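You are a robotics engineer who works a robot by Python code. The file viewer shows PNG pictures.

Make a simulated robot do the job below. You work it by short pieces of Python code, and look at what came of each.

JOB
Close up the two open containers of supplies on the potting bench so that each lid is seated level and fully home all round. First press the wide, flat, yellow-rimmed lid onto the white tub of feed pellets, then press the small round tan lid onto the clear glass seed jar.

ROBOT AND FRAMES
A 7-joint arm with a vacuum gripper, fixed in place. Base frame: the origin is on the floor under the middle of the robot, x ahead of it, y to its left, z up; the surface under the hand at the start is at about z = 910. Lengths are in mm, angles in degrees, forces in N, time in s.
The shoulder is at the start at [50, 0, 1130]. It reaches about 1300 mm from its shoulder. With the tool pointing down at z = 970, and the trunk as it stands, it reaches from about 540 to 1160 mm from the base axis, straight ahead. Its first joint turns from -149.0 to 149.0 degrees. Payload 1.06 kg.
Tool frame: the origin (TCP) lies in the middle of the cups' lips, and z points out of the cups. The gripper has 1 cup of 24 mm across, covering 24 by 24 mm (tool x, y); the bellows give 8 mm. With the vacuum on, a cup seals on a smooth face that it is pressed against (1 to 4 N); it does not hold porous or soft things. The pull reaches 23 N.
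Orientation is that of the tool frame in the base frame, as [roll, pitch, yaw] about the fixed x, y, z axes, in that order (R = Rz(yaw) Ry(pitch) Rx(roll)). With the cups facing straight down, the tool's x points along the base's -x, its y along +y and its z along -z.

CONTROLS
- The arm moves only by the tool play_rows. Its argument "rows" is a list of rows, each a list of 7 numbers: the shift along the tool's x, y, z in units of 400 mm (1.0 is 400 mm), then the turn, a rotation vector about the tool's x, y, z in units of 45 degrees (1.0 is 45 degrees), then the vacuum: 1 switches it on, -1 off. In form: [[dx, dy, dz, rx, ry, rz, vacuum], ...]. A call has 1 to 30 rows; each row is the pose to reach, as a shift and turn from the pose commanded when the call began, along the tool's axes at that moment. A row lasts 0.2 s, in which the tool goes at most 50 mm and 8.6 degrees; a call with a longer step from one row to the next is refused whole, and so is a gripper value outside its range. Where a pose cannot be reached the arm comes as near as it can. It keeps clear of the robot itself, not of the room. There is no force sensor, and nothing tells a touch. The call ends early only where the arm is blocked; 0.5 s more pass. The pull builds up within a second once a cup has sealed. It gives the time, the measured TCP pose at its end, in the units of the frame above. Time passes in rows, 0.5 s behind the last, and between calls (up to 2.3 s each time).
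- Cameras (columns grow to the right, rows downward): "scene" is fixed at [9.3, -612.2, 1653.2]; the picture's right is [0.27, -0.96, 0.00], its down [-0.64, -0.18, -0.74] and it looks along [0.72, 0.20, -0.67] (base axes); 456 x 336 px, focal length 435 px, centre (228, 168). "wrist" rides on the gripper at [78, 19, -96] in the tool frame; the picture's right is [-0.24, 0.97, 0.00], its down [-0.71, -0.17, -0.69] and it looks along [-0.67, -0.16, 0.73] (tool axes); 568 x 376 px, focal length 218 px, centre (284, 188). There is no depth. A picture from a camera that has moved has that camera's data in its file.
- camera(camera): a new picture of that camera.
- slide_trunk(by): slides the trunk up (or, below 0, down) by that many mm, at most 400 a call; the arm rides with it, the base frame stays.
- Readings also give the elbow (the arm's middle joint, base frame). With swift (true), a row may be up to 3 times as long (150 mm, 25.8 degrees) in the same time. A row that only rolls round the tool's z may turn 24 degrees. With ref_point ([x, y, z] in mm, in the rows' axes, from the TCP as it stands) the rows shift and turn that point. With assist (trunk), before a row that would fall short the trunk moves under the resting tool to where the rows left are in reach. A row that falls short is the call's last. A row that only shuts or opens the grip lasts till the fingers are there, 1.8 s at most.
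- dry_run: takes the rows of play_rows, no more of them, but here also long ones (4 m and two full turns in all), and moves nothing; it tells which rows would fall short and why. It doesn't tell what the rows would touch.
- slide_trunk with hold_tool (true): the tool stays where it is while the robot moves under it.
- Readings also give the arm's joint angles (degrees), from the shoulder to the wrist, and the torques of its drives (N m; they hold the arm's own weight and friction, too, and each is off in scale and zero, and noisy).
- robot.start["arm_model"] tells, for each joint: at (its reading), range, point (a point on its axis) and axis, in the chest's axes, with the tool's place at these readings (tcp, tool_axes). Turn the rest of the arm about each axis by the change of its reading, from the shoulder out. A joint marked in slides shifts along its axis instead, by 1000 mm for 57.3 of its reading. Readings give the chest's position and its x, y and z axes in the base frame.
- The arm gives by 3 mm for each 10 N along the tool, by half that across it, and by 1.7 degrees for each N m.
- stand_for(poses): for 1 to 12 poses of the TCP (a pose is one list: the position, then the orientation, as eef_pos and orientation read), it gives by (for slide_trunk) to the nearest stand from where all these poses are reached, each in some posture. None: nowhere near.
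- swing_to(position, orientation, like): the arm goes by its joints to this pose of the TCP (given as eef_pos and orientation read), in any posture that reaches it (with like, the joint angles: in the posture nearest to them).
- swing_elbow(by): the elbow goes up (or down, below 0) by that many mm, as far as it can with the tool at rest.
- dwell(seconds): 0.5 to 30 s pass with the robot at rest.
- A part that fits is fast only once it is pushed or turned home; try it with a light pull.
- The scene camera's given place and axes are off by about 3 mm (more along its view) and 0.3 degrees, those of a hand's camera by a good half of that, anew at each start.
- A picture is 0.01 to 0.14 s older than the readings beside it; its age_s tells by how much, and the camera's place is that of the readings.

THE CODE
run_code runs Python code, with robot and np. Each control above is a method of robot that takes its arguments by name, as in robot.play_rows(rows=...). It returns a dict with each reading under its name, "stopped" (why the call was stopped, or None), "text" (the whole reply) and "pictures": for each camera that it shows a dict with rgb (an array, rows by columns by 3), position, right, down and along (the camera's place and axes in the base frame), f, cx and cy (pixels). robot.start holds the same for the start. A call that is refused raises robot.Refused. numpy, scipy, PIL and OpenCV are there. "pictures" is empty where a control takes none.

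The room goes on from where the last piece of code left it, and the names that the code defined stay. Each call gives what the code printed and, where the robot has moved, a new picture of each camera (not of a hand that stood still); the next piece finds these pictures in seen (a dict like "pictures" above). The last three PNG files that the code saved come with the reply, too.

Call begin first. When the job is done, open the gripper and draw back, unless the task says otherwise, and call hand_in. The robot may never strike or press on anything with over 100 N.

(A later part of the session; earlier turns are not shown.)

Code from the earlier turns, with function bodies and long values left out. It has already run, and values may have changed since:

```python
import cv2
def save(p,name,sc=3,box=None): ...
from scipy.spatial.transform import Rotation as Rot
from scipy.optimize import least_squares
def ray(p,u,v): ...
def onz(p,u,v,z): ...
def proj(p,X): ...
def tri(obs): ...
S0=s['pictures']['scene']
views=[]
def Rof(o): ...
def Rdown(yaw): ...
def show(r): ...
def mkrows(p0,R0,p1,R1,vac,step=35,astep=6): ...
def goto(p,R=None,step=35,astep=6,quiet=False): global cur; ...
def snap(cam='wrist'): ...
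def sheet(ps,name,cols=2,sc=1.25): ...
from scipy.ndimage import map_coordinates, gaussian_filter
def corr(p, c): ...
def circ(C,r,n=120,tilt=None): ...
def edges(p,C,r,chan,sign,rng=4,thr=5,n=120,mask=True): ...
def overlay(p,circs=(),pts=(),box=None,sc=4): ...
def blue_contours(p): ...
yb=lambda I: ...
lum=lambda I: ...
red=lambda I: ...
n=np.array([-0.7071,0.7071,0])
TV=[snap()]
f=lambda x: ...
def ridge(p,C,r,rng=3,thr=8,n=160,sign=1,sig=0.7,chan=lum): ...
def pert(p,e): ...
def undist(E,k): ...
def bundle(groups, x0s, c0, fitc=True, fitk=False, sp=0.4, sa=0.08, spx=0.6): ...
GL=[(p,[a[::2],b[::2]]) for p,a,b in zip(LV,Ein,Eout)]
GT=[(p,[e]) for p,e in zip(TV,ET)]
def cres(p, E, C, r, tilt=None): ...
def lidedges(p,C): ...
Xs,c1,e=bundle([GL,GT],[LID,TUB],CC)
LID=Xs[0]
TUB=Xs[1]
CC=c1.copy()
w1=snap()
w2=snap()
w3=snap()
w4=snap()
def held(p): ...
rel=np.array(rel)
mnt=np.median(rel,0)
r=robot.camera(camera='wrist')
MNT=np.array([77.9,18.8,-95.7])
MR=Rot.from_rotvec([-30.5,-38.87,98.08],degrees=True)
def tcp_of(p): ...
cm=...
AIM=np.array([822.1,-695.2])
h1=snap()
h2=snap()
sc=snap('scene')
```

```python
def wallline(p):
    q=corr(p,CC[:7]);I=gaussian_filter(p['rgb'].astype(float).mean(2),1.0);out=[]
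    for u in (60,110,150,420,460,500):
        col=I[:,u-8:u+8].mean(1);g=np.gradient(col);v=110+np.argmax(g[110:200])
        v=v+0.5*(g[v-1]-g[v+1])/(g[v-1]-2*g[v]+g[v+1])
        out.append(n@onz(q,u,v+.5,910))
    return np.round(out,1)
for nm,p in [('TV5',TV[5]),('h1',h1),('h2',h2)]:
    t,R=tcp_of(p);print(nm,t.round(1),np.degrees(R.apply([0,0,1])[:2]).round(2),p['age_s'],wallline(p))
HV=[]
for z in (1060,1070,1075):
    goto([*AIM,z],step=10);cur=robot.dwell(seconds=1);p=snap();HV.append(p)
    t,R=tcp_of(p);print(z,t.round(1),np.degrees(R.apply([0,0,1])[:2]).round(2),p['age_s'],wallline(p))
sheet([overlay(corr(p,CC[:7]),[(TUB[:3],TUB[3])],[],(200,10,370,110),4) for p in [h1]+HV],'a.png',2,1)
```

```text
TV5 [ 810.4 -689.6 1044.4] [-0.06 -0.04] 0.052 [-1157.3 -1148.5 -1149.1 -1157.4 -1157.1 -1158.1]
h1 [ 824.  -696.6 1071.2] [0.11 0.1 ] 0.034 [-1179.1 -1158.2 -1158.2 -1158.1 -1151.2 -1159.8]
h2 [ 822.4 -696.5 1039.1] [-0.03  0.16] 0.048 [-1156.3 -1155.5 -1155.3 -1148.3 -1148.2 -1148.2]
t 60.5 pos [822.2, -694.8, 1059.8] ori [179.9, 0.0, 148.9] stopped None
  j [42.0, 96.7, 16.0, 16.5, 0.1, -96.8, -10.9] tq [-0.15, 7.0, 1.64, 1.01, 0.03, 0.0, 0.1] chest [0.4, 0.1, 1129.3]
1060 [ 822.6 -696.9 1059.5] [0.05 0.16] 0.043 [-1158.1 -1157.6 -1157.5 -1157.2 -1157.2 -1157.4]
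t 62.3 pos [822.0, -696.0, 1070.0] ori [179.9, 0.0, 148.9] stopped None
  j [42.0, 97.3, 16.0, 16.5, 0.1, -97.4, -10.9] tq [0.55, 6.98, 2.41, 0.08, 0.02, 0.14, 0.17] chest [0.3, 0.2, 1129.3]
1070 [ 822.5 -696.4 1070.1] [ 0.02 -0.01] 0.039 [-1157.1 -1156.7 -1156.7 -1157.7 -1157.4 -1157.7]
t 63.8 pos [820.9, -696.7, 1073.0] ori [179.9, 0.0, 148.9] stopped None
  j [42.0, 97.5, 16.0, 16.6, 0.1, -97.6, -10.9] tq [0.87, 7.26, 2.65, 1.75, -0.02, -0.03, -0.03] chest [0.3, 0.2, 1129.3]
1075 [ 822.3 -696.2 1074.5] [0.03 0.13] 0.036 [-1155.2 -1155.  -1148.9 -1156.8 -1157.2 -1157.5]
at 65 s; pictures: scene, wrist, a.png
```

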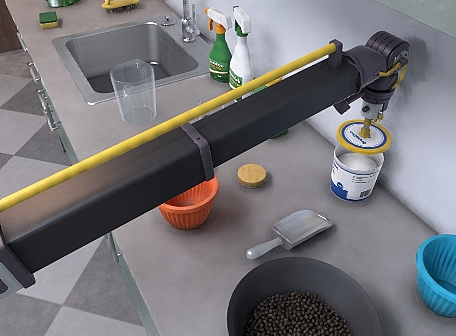

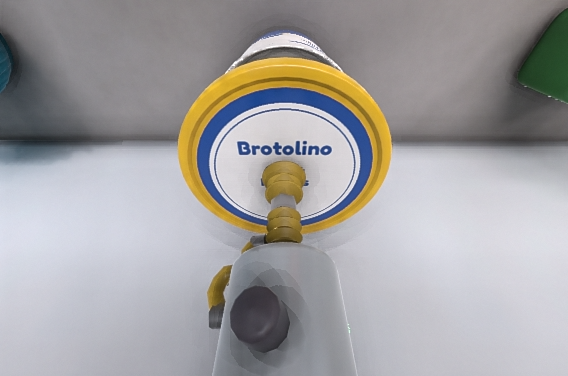

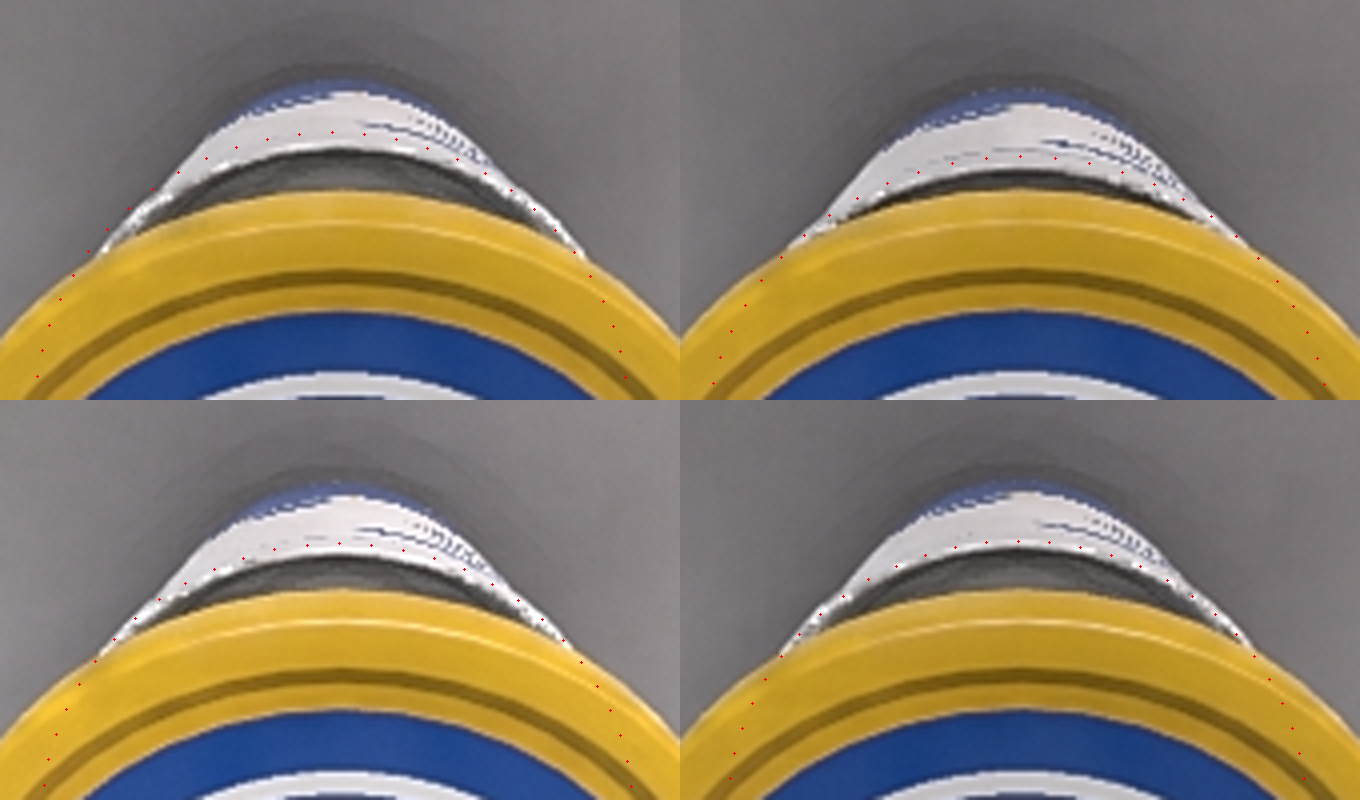

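```python
def nearinner(p,C,r,half=55):
    q=corr(p,CC[:7]);E=edges(q,C,r,lum,1,rng=4.5,thr=10,n=200)
    P=np.array([onz(q,u,v,C[2]) for u,v in E])
    a=(P-C)[:,:2];a/=np.linalg.norm(a,axis=1)[:,None];b=(q['position']-C)[:2];b/=np.linalg.norm(b)
    k=a@b>np.cos(np.radians(half))
    return E[k],P[k]
for nm,p,h in [('TV%d'%i,TV[i],55) for i in range(1,8)]+[('h1',h1,35),('HV0',HV[0],22),('HV1',HV[1],35),('HV2',HV[2],38)]:
    E,P=nearinner(p,TUB[:3],TUB[3]-1.5,h)
    d=(P-TUB[:3])[:,:2];rr=np.linalg.norm(d,axis=1);ang=np.degrees(np.arctan2(d[:,1],d[:,0]))%360
    am=np.median(ang);k=abs(ang-am)<20
    co=np.polyfit(np.radians(ang-am),rr,1)
    print(nm,len(E),'ang %.0f r_mid %.2f slope %.2f'%(am,np.median(rr[k]),co[0]),(tcp_of(p)[0]).round(1))
```

```text
TV1 61 ang 128 r_mid 53.46 slope -0.22 [ 780.9 -657.  1074.6]
TV2 61 ang 126 r_mid 52.80 slope 0.12 [ 810.1 -689.5 1074. ]
TV3 60 ang 57 r_mid 52.62 slope 0.03 [ 810.3 -689.6 1074.8]
TV4 60 ang 57 r_mid 53.17 slope 0.38 [ 810.  -688.6 1045.6]
TV5 62 ang 138 r_mid 52.61 slope 0.00 [ 810.4 -689.6 1044.4]
TV6 57 ang 212 r_mid 53.03 slope -0.20 [ 810.5 -689.7 1043.7]
TV7 61 ang 216 r_mid 53.03 slope 0.52 [ 811.2 -689.5 1074.5]
h1 39 ang 135 r_mid 52.09 slope -1.39 [ 824.  -696.6 1071.2]
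HV0 24 ang 136 r_mid 52.54 slope -0.00 [ 822.6 -696.9 1059.5]
HV1 39 ang 135 r_mid 52.65 slope -0.14 [ 822.5 -696.4 1070.1]
HV2 41 ang 135 r_mid 53.15 slope -0.19 [ 822.3 -696.2 1074.5]
at 65 s; pictures: none, as the robot has not moved
```

```python
def heldq(p):
    q=corr(p,CC[:7]);t,R=tcp_of(p);C=t+[0.4,0.3,heldq.dz]
    for it in range(3):
        Es=[edges(q,C,LID[3],red,-1,rng=4,thr=15,n=120),edges(q,C,LID[4],yb,1,rng=4,thr=15,n=120)]
        f=lambda x:np.concatenate([cres(q,Es[0],x[:3],LID[3],x[3:5]),cres(q,Es[1],x[:3],LID[4],x[3:5])])
        sol=least_squares(f,np.r_[C,0,0],loss='soft_l1',f_scale=0.4);C=sol.x[:3]
    heldq.dz=(C-t)[2]
    return 'lid %s rel %s tilt %s rms %.2f'%(C.round(1),(C-t).round(1),sol.x[3:].round(1),np.std(sol.fun))
heldq.dz=1.5
goto([*AIM,1035],step=10,quiet=True)
PV=[]
for z in (1030,1027,1024,1021,1018,1015):
    r=goto([*AIM,z],step=2,quiet=True);p=snap();PV.append(p)
    print(z,r['eef_pos'],r['orientation'],r['joint torques'],heldq(p))
    if r['stopped'] or r['joint torques'][1]<-8: break
save(snap('scene'),'b.png',8,(315,110,405,210));save(p,'a.png',4,(160,20,410,250))
```

```text
1030 [822.1, -695.8, 1028.4] [179.9, 0.0, 148.9] [1.38, 8.79, 1.07, -0.12, 0.04, 0.23, -0.02] lid [ 823.  -694.9 1029. ] rel [0.4 0.4 0.2] tilt [0.4 0.4] rms 0.09
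1027 [821.7, -697.0, 1027.3] [179.9, 0.0, 148.9] [1.38, 7.56, 1.14, -0.12, -0.02, 0.07, 0.08] lid [ 822.7 -696.  1026.4] rel [0.4 0.4 0.1] tilt [0.4 0.3] rms 0.09
1024 [821.8, -696.5, 1025.6] [179.9, 0.1, 148.9] [0.94, 3.49, 0.84, -0.05, 0.02, 0.11, 0.01] lid [ 822.9 -696.3 1025.3] rel [0.4 0.4 0.2] tilt [-0.  -0.2] rms 0.09
1021 [821.4, -695.8, 1024.7] [179.9, 0.3, 148.9] [0.78, 0.17, 1.99, 0.3, -0.09, 0.29, 0.03] lid [ 822.2 -695.7 1024.7] rel [0.6 0.2 0.6] tilt [-0.7 -1.4] rms 0.09
1018 [821.5, -695.5, 1022.0] [179.9, 0.4, 148.9] [-0.3, -0.25, 4.24, 3.44, 0.03, 0.51, -0.01] lid [ 822.8 -696.8 1024.2] rel [ 1.2 -0.1  1.2] tilt [-2.  -3.4] rms 0.10
1015 [822.1, -695.8, 1022.1] [179.9, 0.4, 148.9] [0.21, -4.66, 3.49, 2.45, 0.16, 0.58, 0.17] lid [ 822.9 -695.6 1023.6] rel [ 1.3 -0.2  2.4] tilt [-2.1 -3.4] rms 0.09
at 71 s; pictures: scene, wrist, b.png, a.png
```

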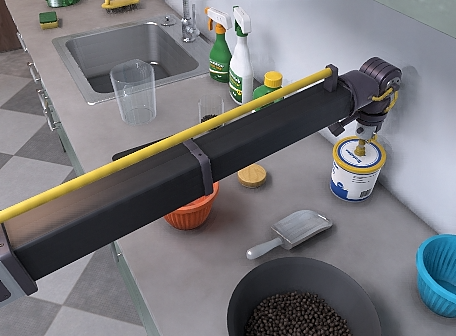

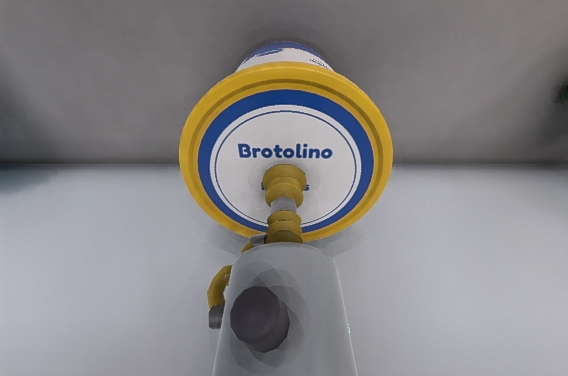

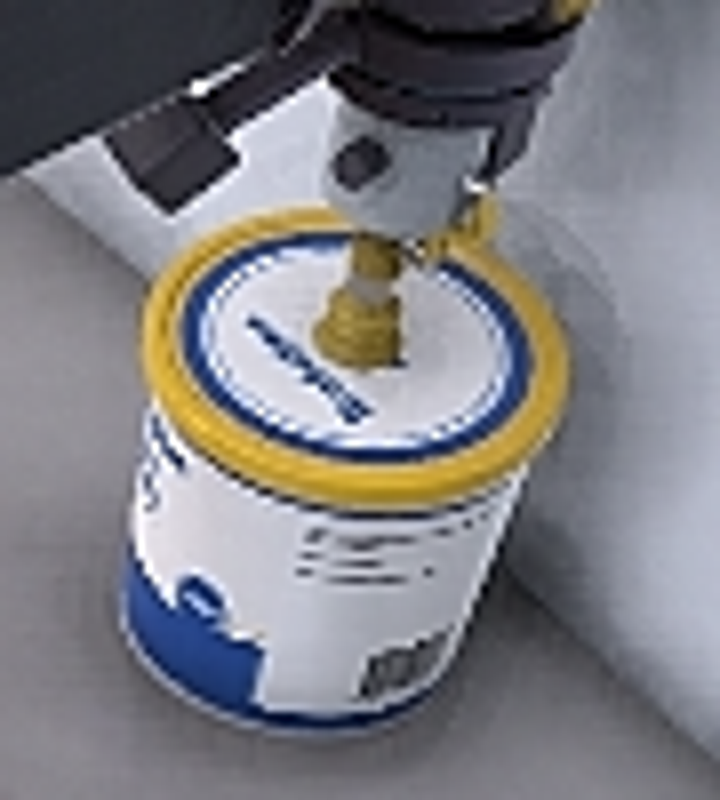

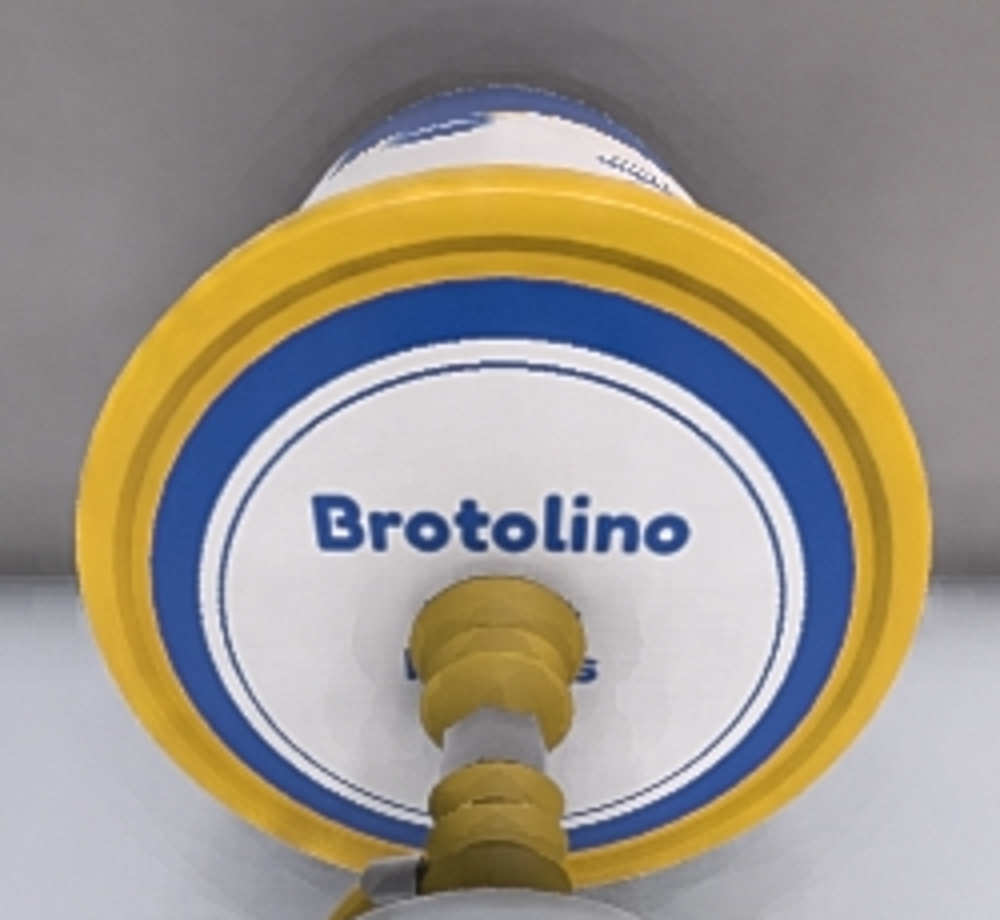

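```python
def stepto(xy,z,step=2,fn=None):
    r=goto([*xy,z],step=step,quiet=True);p=snap();PV.append(p)
    print(z,r['eef_pos'],r['orientation'],r['joint torques'],(fn or heldq)(p));return r
for z in (1022,1027,1032): stepto(AIM,z)
AIM2=AIM+1.2*np.array([0.84,-0.55])
stepto(AIM2,1032)
for z in (1028,1025,1023,1021,1019):
    r=stepto(AIM2,z)
    if r['stopped'] or r['joint torques'][1]<-8: break
save(snap('scene'),'b.png',8,(315,110,405,210));save(PV[-1],'a.png',4,(160,20,410,250))
```

```text
1022 [822.3, -696.1, 1021.9] [179.9, 0.0, 149.0] [-0.53, 6.96, 2.22, 1.84, -0.08, 0.21, 0.09] lid [ 822.3 -696.6 1024. ] rel [ 1.3 -0.2  3.1] tilt [-1.7 -3. ] rms 0.09
1027 [821.4, -696.5, 1026.6] [179.9, -0.1, 149.0] [0.74, 7.49, 3.38, 1.73, 0.12, 0.34, -0.1] lid [ 822.9 -697.4 1028.6] rel [ 1.3 -0.2  2.8] tilt [-1.3 -2.5] rms 0.09
1032 [822.5, -696.4, 1032.0] [179.9, -0.1, 149.0] [0.88, 7.42, 3.25, 1.62, 0.04, 0.17, 0.16] lid [ 822.7 -696.7 1034.3] rel [ 1.3 -0.2  2.5] tilt [-1.3 -2.5] rms 0.09
1032 [822.8, -697.2, 1033.0] [179.9, -0.1, 149.0] [0.86, 7.55, 3.71, 2.52, -0.07, 0.24, 0.05] lid [ 825.  -697.8 1034.1] rel [ 1.3 -0.2  2.4] tilt [-1.4 -2.5] rms 0.09
1028 [823.2, -697.4, 1027.7] [179.9, -0.1, 149.0] [0.14, 7.52, 3.42, 1.73, 0.04, 0.36, 0.13] lid [ 823.6 -696.9 1030.4] rel [ 1.3 -0.2  2.1] tilt [-1.3 -2.6] rms 0.09
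1025 [823.3, -697.6, 1026.2] [179.9, -0.2, 148.9] [0.97, 4.61, 2.58, 1.44, -0.01, 0.42, -0.07] lid [ 823.6 -696.8 1026.2] rel [ 1.3 -0.2  2. ] tilt [-0.7 -1.5] rms 0.09
1023 [824.2, -697.3, 1024.4] [179.9, -0.3, 148.9] [0.38, 2.59, 1.13, -0.97, 0.01, 0.2, -0.05] lid [ 823.7 -697.6 1026. ] rel [1.  0.  2.1] tilt [ 0.  -0.2] rms 0.09
1021 [824.0, -696.7, 1023.2] [179.9, -0.2, 148.9] [0.6, 1.21, 0.07, -1.54, 0.0, 0.07, 0.11] lid [ 823.3 -696.2 1025.9] rel [0.9 0.  2.5] tilt [ 0.1 -0. ] rms 0.09
1019 [823.8, -696.3, 1022.3] [179.8, -0.3, 148.9] [2.08, -1.2, -1.56, -2.12, 0.01, -0.2, 0.07] lid [ 824.1 -698.1 1026. ] rel [0.5 0.3 3. ] tilt [1.2 1. ] rms 0.09
at 78 s; pictures: scene, wrist, b.png, a.png
```

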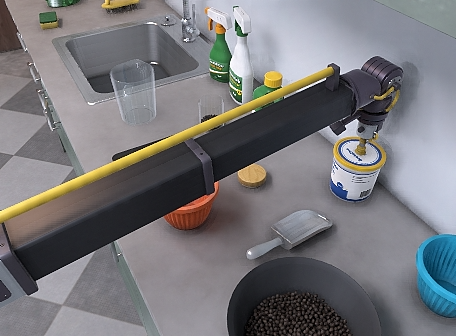

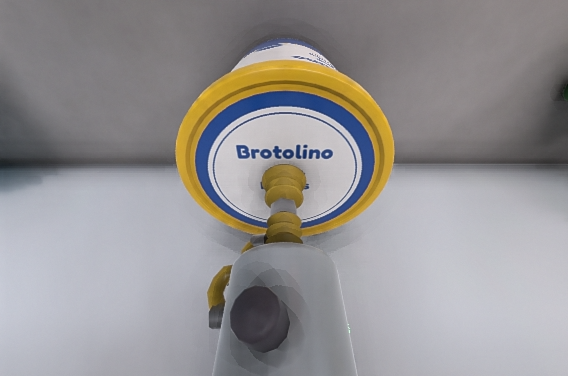

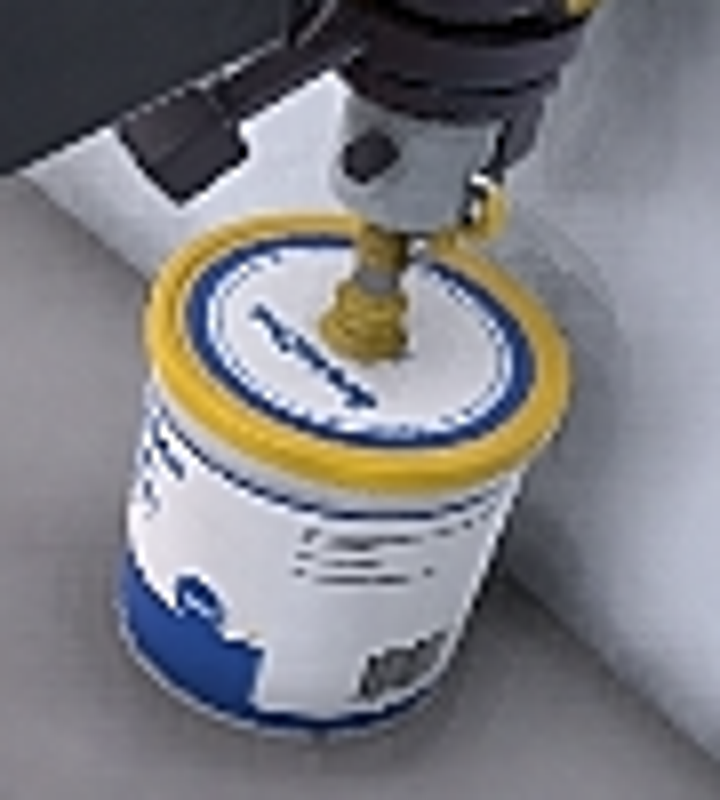

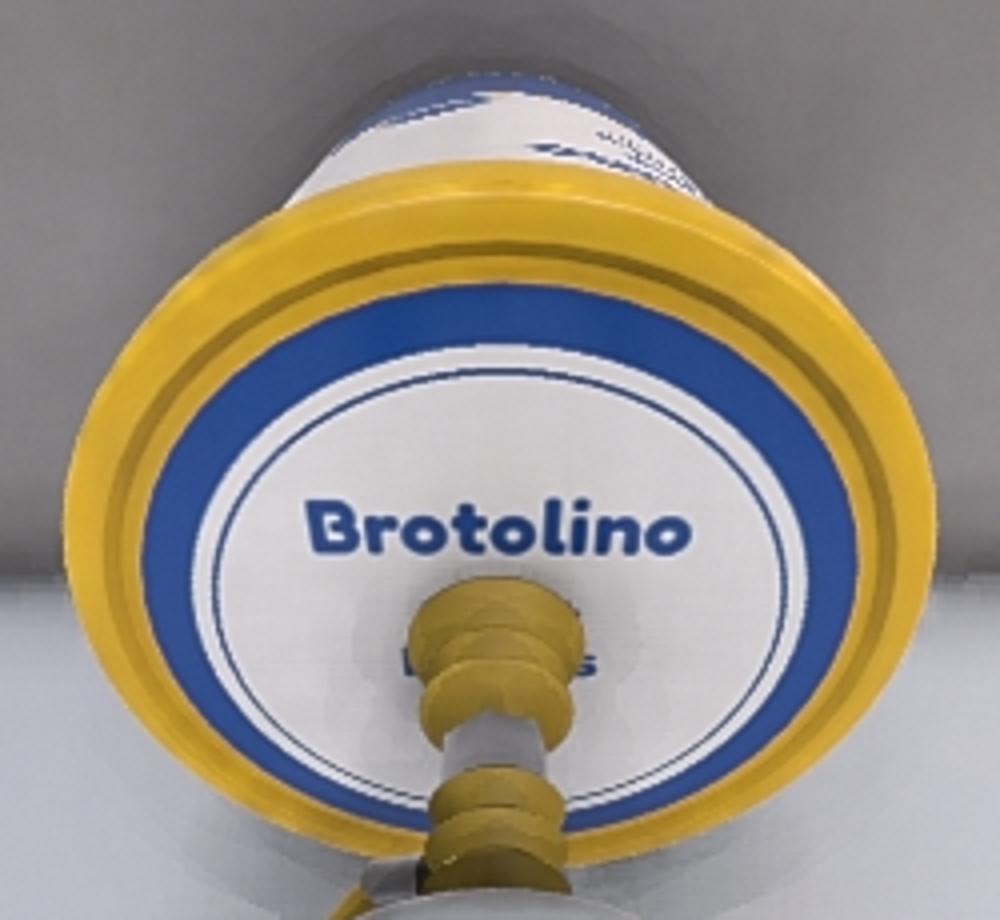

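```python
d=np.array([-0.68,0.73])
for k in (0.5,1.0,1.5):
    A=AIM2+k*d;print(A.round(2),end=' ')
    r=stepto(A,1020)
```

```text
[ 822.77 -695.5 ] 1020 [821.7, -695.9, 1022.7] [179.9, -0.2, 148.8] [0.61, 2.48, 1.39, -0.71, -0.31, 0.08, 0.01] lid [ 824.2 -696.6 1025.7] rel [0.4 0.3 3.6] tilt [1.1 0.8] rms 0.09
[ 822.43 -695.13] 1020 [821.8, -696.0, 1022.6] [179.9, -0.2, 148.8] [1.39, 3.3, -1.3, -1.17, -0.07, 0.03, 0.02] lid [ 824.3 -696.7 1025.7] rel [0.4 0.3 3.7] tilt [1.1 0.9] rms 0.10
[ 822.09 -694.76] 1020 [821.4, -696.3, 1020.6] [179.8, -0.2, 148.8] [1.74, 2.63, 0.38, -0.92, -0.05, 0.01, -0.06] lid [ 822.8 -696.8 1026.4] rel [0.4 0.3 3.8] tilt [1.2 0.7] rms 0.09
at 79 s; pictures: scene, wrist
```

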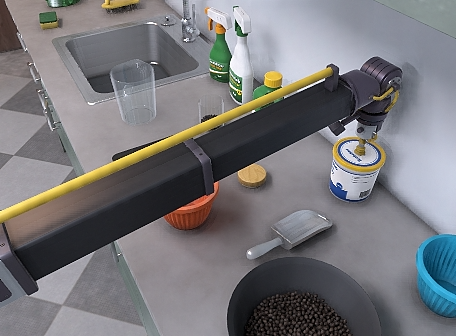

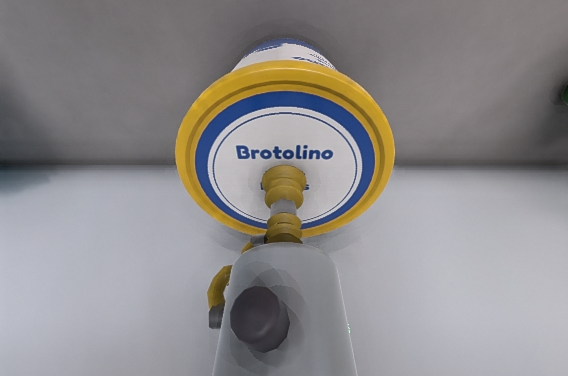

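```python
snap('scene')
SV=[S0]+[p for p in views if p['cam']=='scene']
def shift(a,b,box,up=4):
    g=lambda p:cv2.resize(p['rgb'].astype(np.float32).mean(2),None,fx=up,fy=up,interpolation=cv2.INTER_CUBIC)
    A,B=g(a),g(b);x0,y0,x1,y1=[v*up for v in box];m=3*up
    R=cv2.matchTemplate(B[y0-m:y1+m,x0-m:x1+m],A[y0:y1,x0:x1],cv2.TM_CCOEFF_NORMED)
    j,i=np.unravel_index(R.argmax(),R.shape)
    if not(0<i<2*m and 0<j<2*m): return np.array([np.nan,np.nan,R.max()])
    dx=.5*(R[j,i-1]-R[j,i+1])/(R[j,i-1]-2*R[j,i]+R[j,i+1]);dy=.5*(R[j-1,i]-R[j+1,i])/(R[j-1,i]-2*R[j,i]+R[j+1,i])
    return np.array([(i+dx-m)/up,(j+dy-m)/up,R.max()])
for p in SV: print('low',shift(S0,p,(329,181,372,203)).round(2),'up',shift(S0,p,(348,175,372,186)).round(2),'scoop',shift(S0,p,(270,208,335,250)).round(2))
sheet([p['rgb'][120:210,320:400] for p in [SV[0]]+SV[-4:]],'a.png',3,6)
sheet([p['rgb'][25:105,205:365] for p in [PV[1],PV[2],PV[4],PV[5],PV[10],PV[12],PV[14],PV[-1]]],'b.png',2,4.5)
```

```text
low [-0.  0.  1.] up [-0.  0.  1.] scoop [0. 0. 1.]
low [-0.  0.  1.] up [-0.  0.  1.] scoop [ 0.03 -0.    0.99]
low [-0.  0.  1.] up [0.   0.01 1.  ] scoop [ 0.03 -0.    0.99]
low [-0.  0.  1.] up [-0.  0.  1.] scoop [ 0.03 -0.    0.99]
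low [ 0.18 -0.09  0.97] up [0.37 0.   0.93] scoop [ 0.03 -0.    0.99]
low [-0.07 -0.02  0.99] up [-0.13  0.    0.98] scoop [ 0.03 -0.    0.99]
low [-0.71  0.2   0.95] up [-1.26  0.1   0.68] scoop [ 0.03 -0.    0.99]
at 79 s; pictures: a.png, b.png
```

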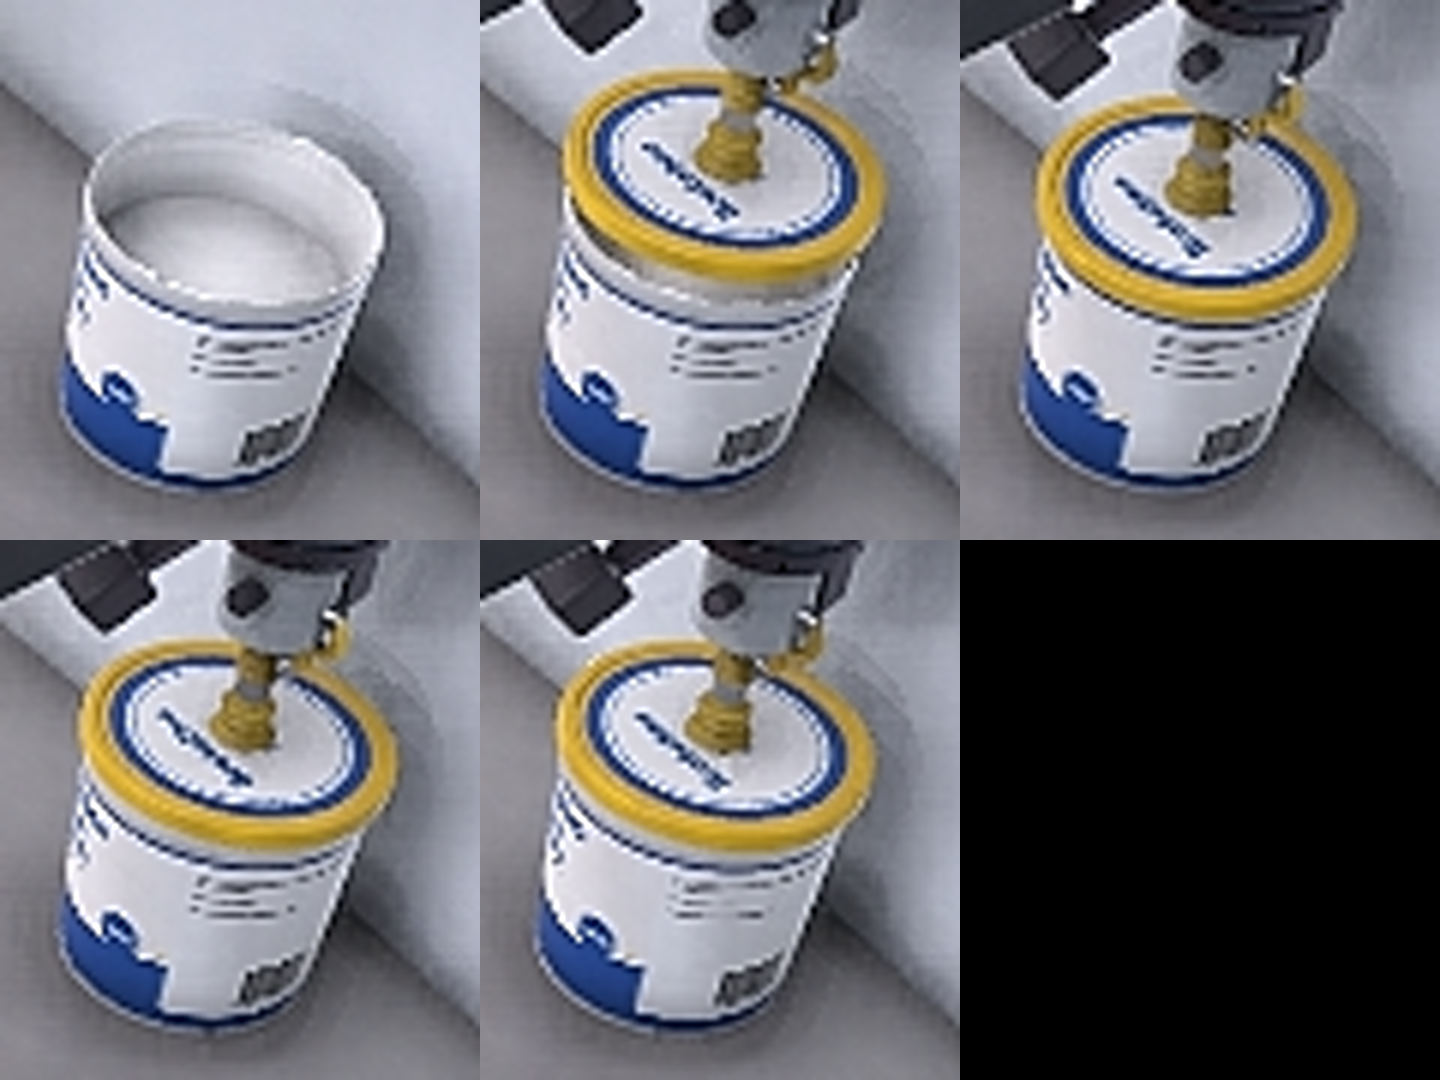

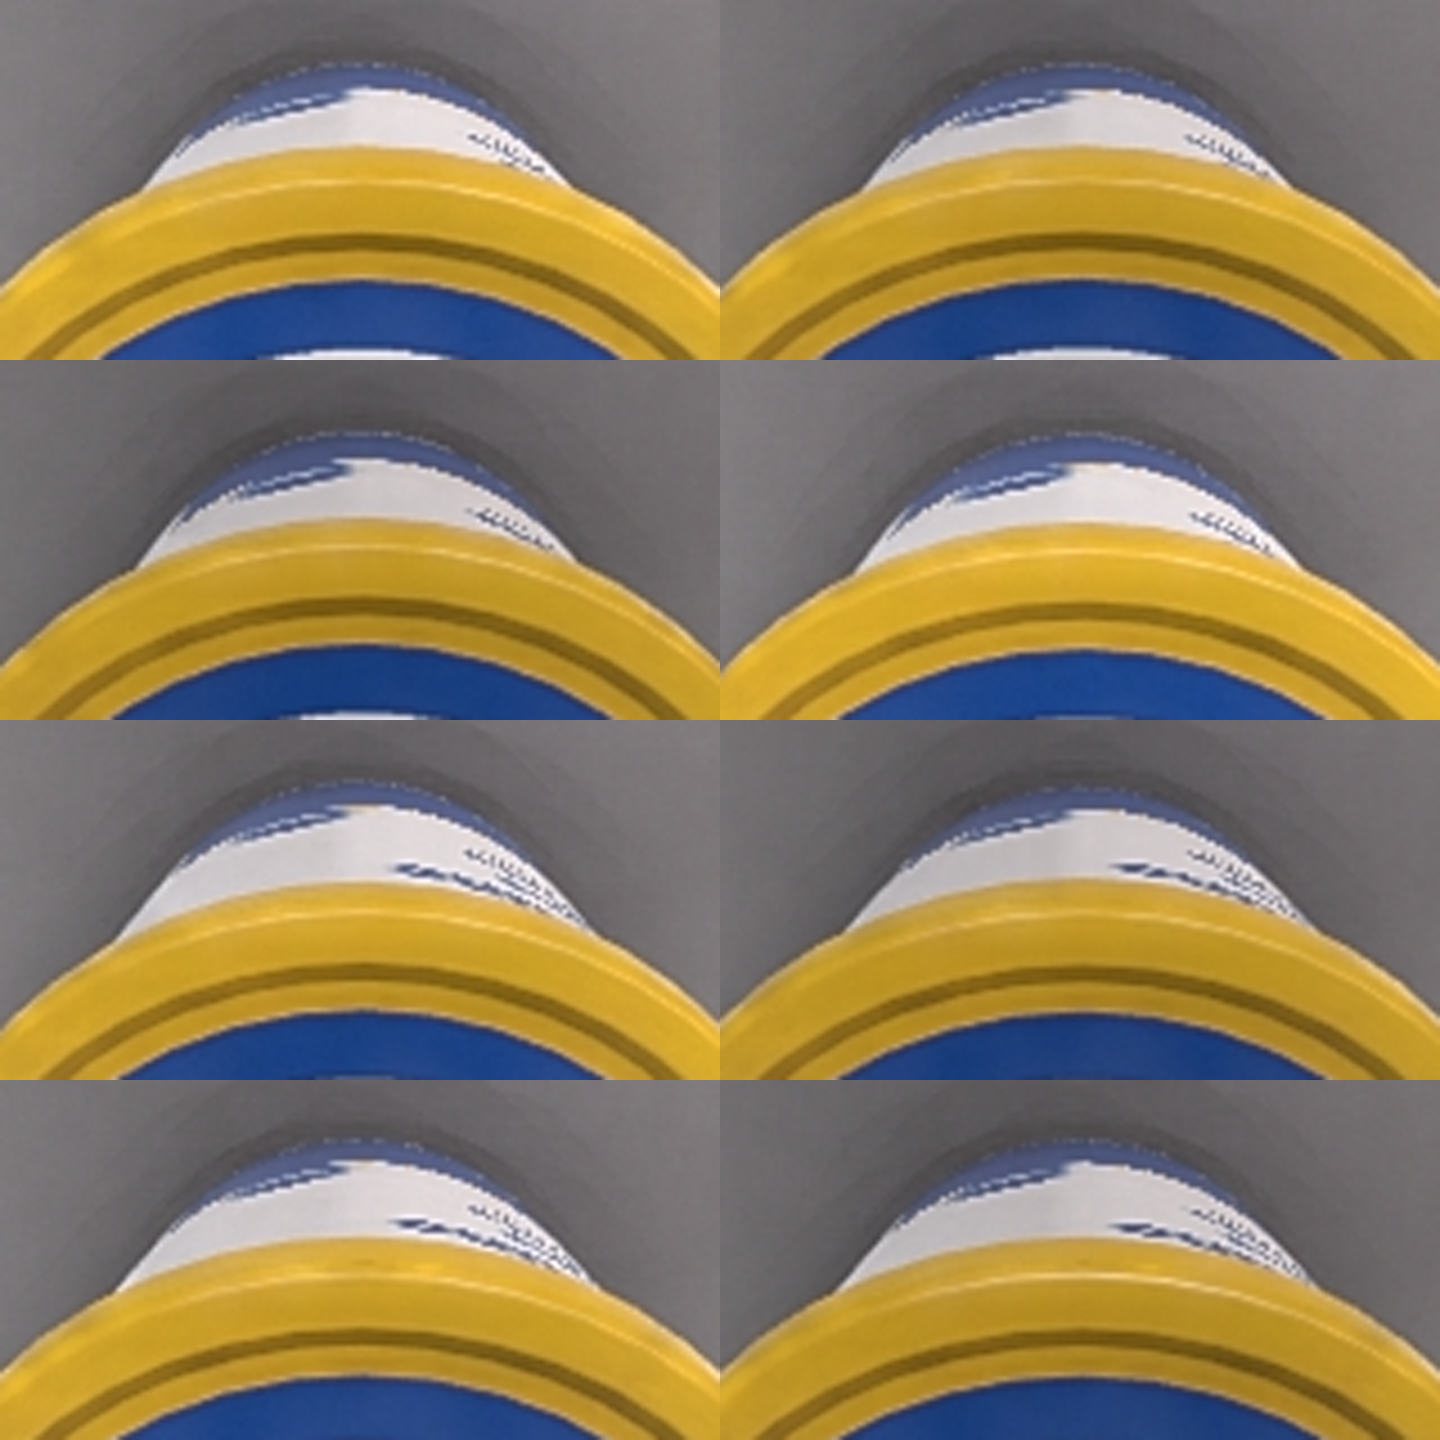

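```python
A=AIM2+1.0*d
for z in (1025,1030,1040): stepto(A,z)
goto([*AIM,1075],step=10)
p=snap();HV.append(p)
E,P=nearinner(p,TUB[:3],TUB[3]-1.5,36)
print(least_squares(lambda x:np.linalg.norm(P[:,:2]-x,axis=1)-52.85,TUB[:2]).x)
sp=snap('scene')
print('low',shift(S0,sp,(329,181,372,203)).round(2),'up',shift(S0,sp,(348,175,372,186)).round(2))
sheet([p['rgb'][120:210,320:400] for p in [S0,sp]],'a.png',2,8)
sheet([p['rgb'][20:140,205:365] for p in [TV[5],TV[2],p,PV[-1]]],'b.png',2,4.5)
```

```text
1025 [823.2, -696.2, 1025.0] [179.9, -0.1, 148.9] [1.42, 6.51, 1.22, 0.72, 0.06, 0.03, 0.09] lid [ 824.1 -696.3 1029. ] rel [0.4 0.3 3.5] tilt [0.3 0.2] rms 0.09
1030 [821.6, -695.7, 1030.2] [179.9, -0.1, 148.9] [0.71, 7.36, 1.28, 0.5, -0.1, 0.09, 0.16] lid [ 822.1 -697.2 1032.4] rel [0.4 0.3 3.2] tilt [0.4 0.2] rms 0.10
1040 [821.7, -695.8, 1039.7] [179.9, -0.1, 148.9] [0.51, 7.8, 1.01, 0.94, -0.01, 0.09, 0.04] lid [ 822.8 -697.1 1042.3] rel [0.4 0.3 2.7] tilt [0.3 0.3] rms 0.10
t 83.9 pos [820.8, -696.2, 1075.5] ori [179.9, -0.1, 148.9] stopped None
  j [42.1, 97.5, 16.1, 16.5, 0.1, -97.7, -10.9] tq [1.08, 7.03, 1.84, 1.28, -0.13, 0.1, 0.11] chest [-1.1, 0.4, 1130.0]
[ 822.24197987 -694.59090122]
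low [-0.47  0.02  0.98] up [-0.49  0.01  0.98]
at 84 s; pictures: scene, wrist, a.png, b.png
```

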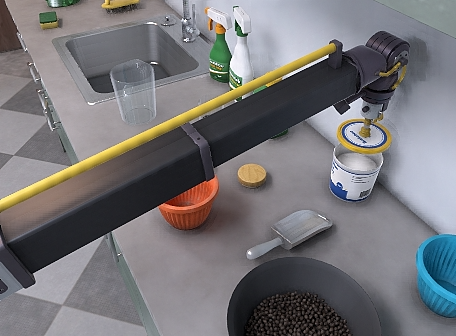

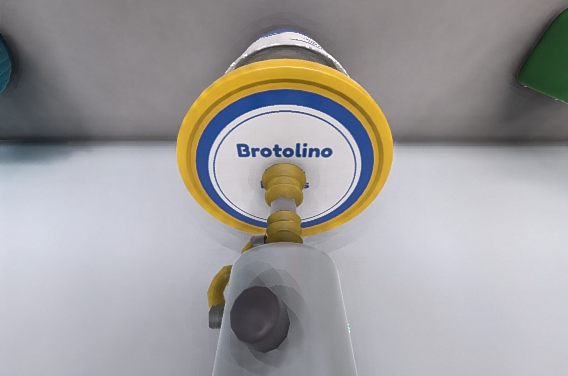

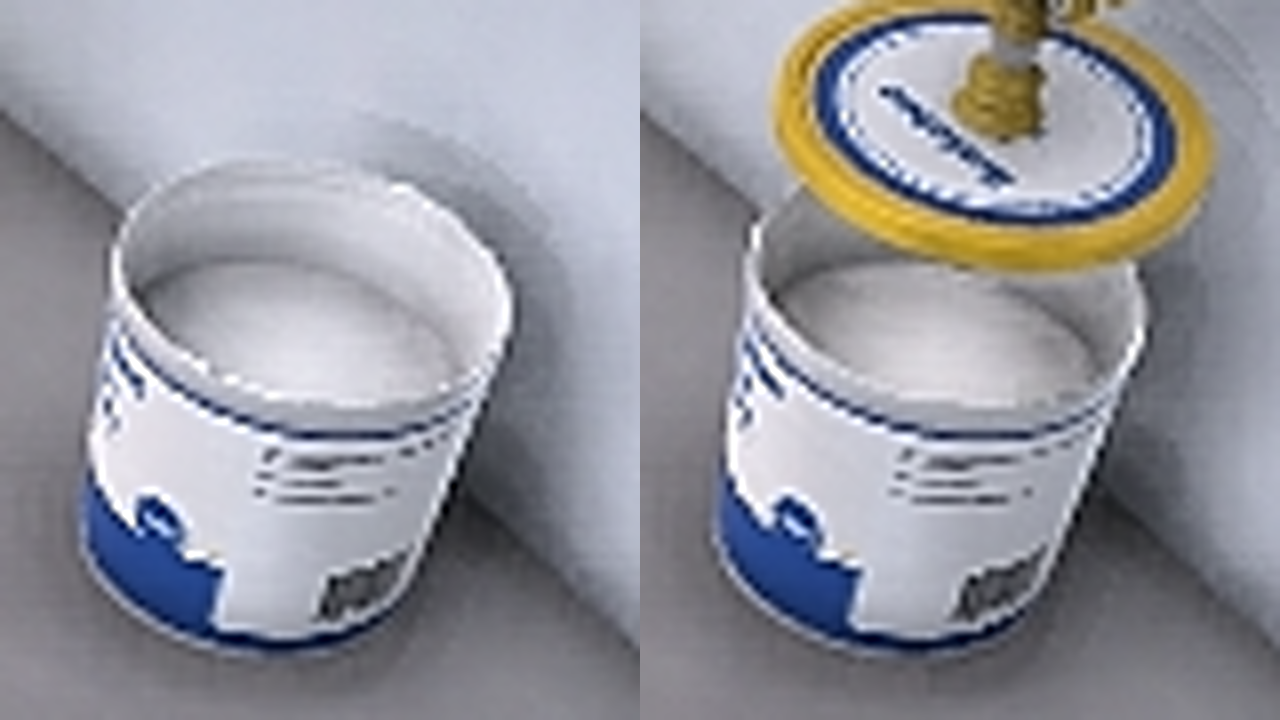

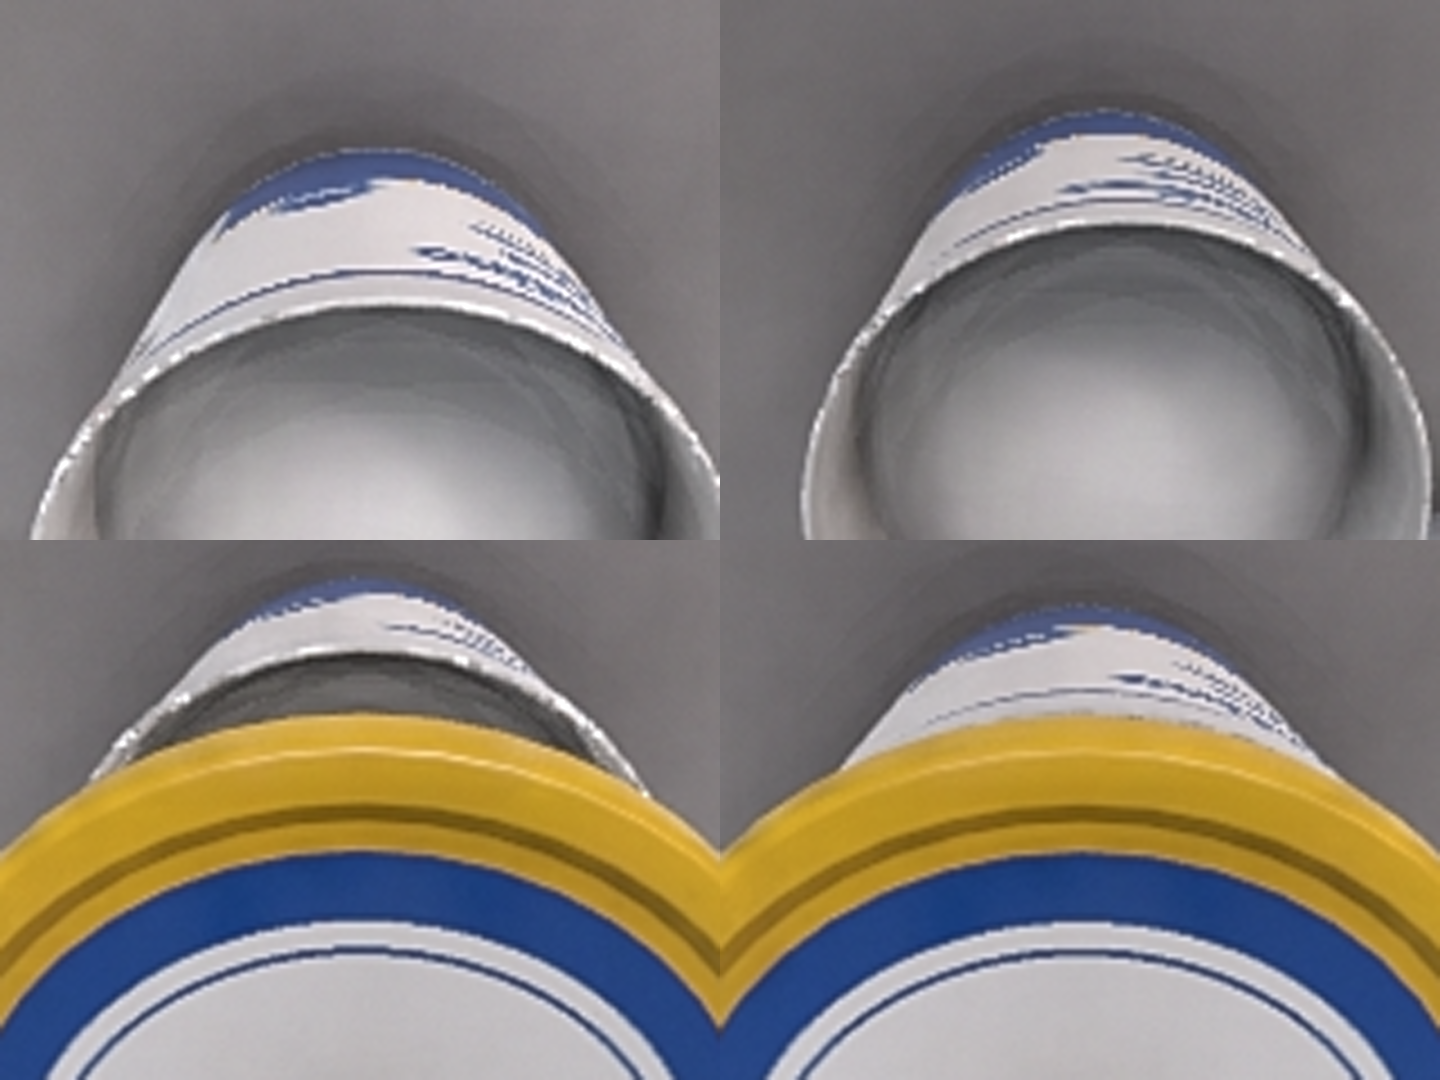

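```python
def baseE(p,C,r,half=42):
    q=corr(p,CC[:7]);E=edges(q,C,r,lambda I:I[...,2]-I[...,0]+0.5*I.mean(2),-1,rng=4,thr=4,n=300)
    P=np.array([onz(q,u,v,C[2]) for u,v in E])
    a=(P-C)[:,:2];a/=np.linalg.norm(a,axis=1)[:,None];b=(q['position']-C)[:2];b/=np.linalg.norm(b)
    k=a@b>np.cos(np.radians(half))
    return E[k],P[k]
for i in (1,2,5):
    E,P=baseE(TV[i],np.r_[TUB[:2],912],52);print(i,len(E),np.median(np.linalg.norm(P[:,:2]-TUB[:2],axis=1)),np.std(np.linalg.norm(P[:,:2]-TUB[:2],axis=1)))
RB=np.median(np.linalg.norm(P[:,:2]-TUB[:2],axis=1))
def lidfit(p,dz=2):
    q=corr(p,CC[:7]);t,R=tcp_of(p);C=t+[0.6,0.2,dz]
    for it in range(3):
        Es=[edges(q,C,LID[3],red,-1,rng=4,thr=15,n=120),edges(q,C,LID[4],yb,1,rng=4,thr=15,n=120)]
        f=lambda x:np.concatenate([cres(q,Es[0],x[:3],LID[3],x[3:5]),cres(q,Es[1],x[:3],LID[4],x[3:5])])
        sol=least_squares(f,np.r_[C,0,0],loss='soft_l1',f_scale=0.4);C=sol.x[:3]
    return sol.x
nw=np.array([0.7071,-0.7071]);tw=np.array([0.7071,0.7071])
def relm(p):
    L=lidfit(p);E,P=baseE(p,np.r_[L[:2],912],RB)
    sol=least_squares(lambda x:np.linalg.norm(P[:,:2]-x,axis=1)-RB,TUB[:2],loss='soft_l1',f_scale=0.3)
    tl=L[3:]-0.35
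    Lb=L[:2]+8.5*np.radians([-tl[1],tl[0]])
    dd=Lb-sol.x
    return 'lid %s tub %s  d_n %.2f d_t %.2f tilt %s (n=%d %.2f)'%(L[:3].round(1),sol.x.round(1),dd@nw,dd@tw,tl.round(1),len(P),np.std(sol.fun))
for i,p in enumerate(PV): print(i,relm(p))
sheet([overlay(p,[],[baseE(p,np.r_[TUB[:2],912],RB)[0]],(220,25,350,85),6) for p in (PV[1],PV[12])],'a.png',2,1)
```

```text
1 69 49.572139951982585 0.24340274747452958
2 29 49.076240930899786 0.061806235574014906
5 1 49.12673419386988 0.0
0 lid [ 823.  -694.9 1029. ] tub [ 823.9 -695.4]  d_n -0.95 d_t -0.25 tilt [0. 0.] (n=71 0.37)
1 lid [ 822.7 -696.  1026.4] tub [ 823.4 -696.5]  d_n -0.86 d_t -0.19 tilt [ 0. -0.] (n=71 0.34)
2 lid [ 822.9 -696.3 1025.3] tub [ 823.8 -696.9]  d_n -0.99 d_t -0.17 tilt [-0.4 -0.5] (n=71 0.32)
3 lid [ 822.2 -695.7 1024.7] tub [ 823.2 -696.5]  d_n -0.95 d_t -0.12 tilt [-1.1 -1.7] (n=71 0.29)
4 lid [ 822.8 -696.8 1024.2] tub [ 824.1 -697.5]  d_n -0.86 d_t -0.28 tilt [-2.3 -3.7] (n=71 0.22)
5 lid [ 822.9 -695.6 1023.6] tub [ 824.3 -696.4]  d_n -0.90 d_t -0.28 tilt [-2.4 -3.8] (n=70 0.17)
6 lid [ 822.3 -696.6 1024. ] tub [ 823.8 -697.2]  d_n -0.88 d_t -0.46 tilt [-2.  -3.3] (n=70 0.17)
7 lid [ 822.9 -697.4 1028.6] tub [ 823.7 -696.8]  d_n 0.37 d_t -0.79 tilt [-1.6 -2.8] (n=70 0.36)
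8 lid [ 822.7 -696.7 1034.3] tub [ 823.7 -696.4]  d_n 0.03 d_t -0.80 tilt [-1.7 -2.9] (n=70 0.34)
9 lid [ 825.  -697.8 1034.1] tub [ 825.1 -697.7]  d_n 0.50 d_t 0.03 tilt [-1.7 -2.9] (n=70 0.31)
10 lid [ 823.6 -696.9 1030.4] tub [ 823.8 -696.9]  d_n 0.38 d_t -0.01 tilt [-1.7 -2.9] (n=70 0.35)
11 lid [ 823.6 -696.8 1026.2] tub [ 823.8 -696.1]  d_n 0.66 d_t -0.58 tilt [-1.  -1.9] (n=70 0.38)
12 lid [ 823.7 -697.6 1026. ] tub [ 824.1 -697.4]  d_n -0.06 d_t -0.43 tilt [-0.3 -0.5] (n=70 0.35)
13 lid [ 823.3 -696.2 1025.9] tub [ 823.9 -695.8]  d_n -0.03 d_t -0.71 tilt [-0.2 -0.4] (n=70 0.36)
14 lid [ 824.1 -698.1 1026. ] tub [ 823.8 -697.5]  d_n 0.44 d_t -0.23 tilt [0.9 0.6] (n=70 0.36)
15 lid [ 824.2 -696.6 1025.7] tub [ 824.1 -695.9]  d_n 0.51 d_t -0.42 tilt [0.7 0.5] (n=70 0.34)
16 lid [ 824.3 -696.7 1025.7] tub [ 823.9 -695.9]  d_n 0.71 d_t -0.28 tilt [0.8 0.5] (n=70 0.32)
17 lid [ 822.8 -696.8 1026.4] tub [ 822.7 -696.2]  d_n 0.37 d_t -0.31 tilt [0.9 0.4] (n=70 0.35)
18 lid [ 824.1 -696.3 1029. ] tub [ 824.1 -695.5]  d_n 0.64 d_t -0.56 tilt [-0.  -0.1] (n=70 0.36)
19 lid [ 822.1 -697.2 1032.4] tub [ 823.1 -695.9]  d_n 0.26 d_t -1.60 tilt [ 0.  -0.2] (n=70 0.34)
20 lid [ 822.8 -697.1 1042.3] tub [ 823.6 -696.1]  d_n 0.20 d_t -1.28 tilt [-0.  -0.1] (n=70 0.37)
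at 84 s; pictures: a.png
```

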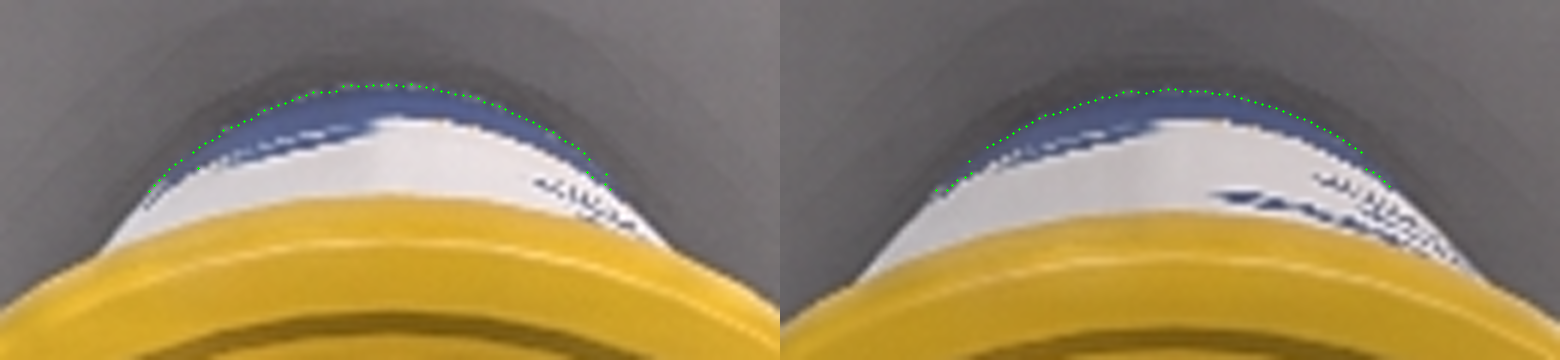

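```python
cmd0=np.array([822.35,-694.55,1026.0]);n3=np.r_[nw,0];t3=np.r_[tw,0]
def tpose(dn,depth,th,dt=0):
    Rt=Rot.from_rotvec(-t3*th,degrees=True)
    P0=cmd0-55.5*n3-[0,0,8.5]
    return P0+dn*n3+dt*t3-[0,0,depth]+Rt.apply(cmd0-P0),Rt*Rdown(-31)
def tstep(dn,depth,th,dt=0,step=1.0,astep=0.5,dw=0.5):
    global cur
    r=goto(*tpose(dn,depth,th,dt),step=step,astep=astep,quiet=True)
    if dw: cur=r=robot.dwell(seconds=dw)
    p=snap();PV.append(p);sp=snap('scene')
    print((dn,depth,th),r['eef_pos'],r['joint torques'],'rel z %.1f'%(lidfit(p)[2]-tcp_of(p)[0][2]));print('     ',relm(p),'tubshift',shift(S0,sp,(329,181,372,203))[:2].round(2),shift(S0,sp,(348,176,372,186))[:2].round(2))
goto([*cmd0[:2],1036],step=8);cur=robot.dwell(seconds=10)
tstep(0,-5,0,step=3)
tstep(-2,-3,4,step=2,astep=1)
tstep(-2,0.5,4)
tstep(-2,2.5,4)
save(views[-1],'b.png',8,(315,110,405,210));save(PV[-1],'a.png',4,(160,20,410,250))
```

```text
t 85.4 pos [823.1, -695.3, 1035.8] ori [179.9, -0.1, 148.8] stopped None
  j [42.0, 95.4, 15.9, 16.4, 0.1, -95.5, -10.9] tq [1.14, 7.1, 1.34, 0.29, -0.05, 0.21, 0.06] chest [-1.1, 0.4, 1130.0]
(0, -5, 0) [823.2, -694.7, 1030.3] [1.27, 8.15, 1.4, 1.21, -0.18, 0.17, 0.04] rel z 0.4
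      lid [ 823.  -695.3 1031.8] tub [ 823.7 -694.9]  d_n -0.20 d_t -0.78 tilt [ 0.  -0.1] (n=70 0.35) tubshift [-0.47  0.02] [-0.49  0.  ]
(-2, -3, 4) [821.6, -694.3, 1032.5] [0.49, 6.84, 3.02, 1.48, -0.12, 0.13, -0.05] rel z 0.3
      lid [ 821.4 -693.6 1032.8] tub [ 823.5 -695.4]  d_n -2.16 d_t -0.20 tilt [-2.7 -3. ] (n=18 0.12) tubshift [-0.46  0.02] [-0.49  0.  ]
(-2, 0.5, 4) [820.9, -693.9, 1029.2] [1.34, 7.71, 3.15, 1.62, -0.09, 0.25, -0.11] rel z 0.2
      lid [ 822.  -693.6 1029. ] tub [ 824.1 -695.4]  d_n -2.11 d_t -0.16 tilt [-2.7 -3.1] (n=20 0.11) tubshift [-0.47  0.02] [-0.49 -0.  ]
(-2, 2.5, 4) [819.9, -693.5, 1028.3] [1.21, 7.21, 2.82, 2.5, -0.09, 0.11, 0.05] rel z 0.2
      lid [ 820.5 -693.2 1026.9] tub [ 822.5 -694.9]  d_n -1.99 d_t -0.10 tilt [-2.7 -3. ] (n=24 0.14) tubshift [-0.46  0.02] [-0.49  0.  ]
at 101 s; pictures: scene, wrist, b.png, a.png
```

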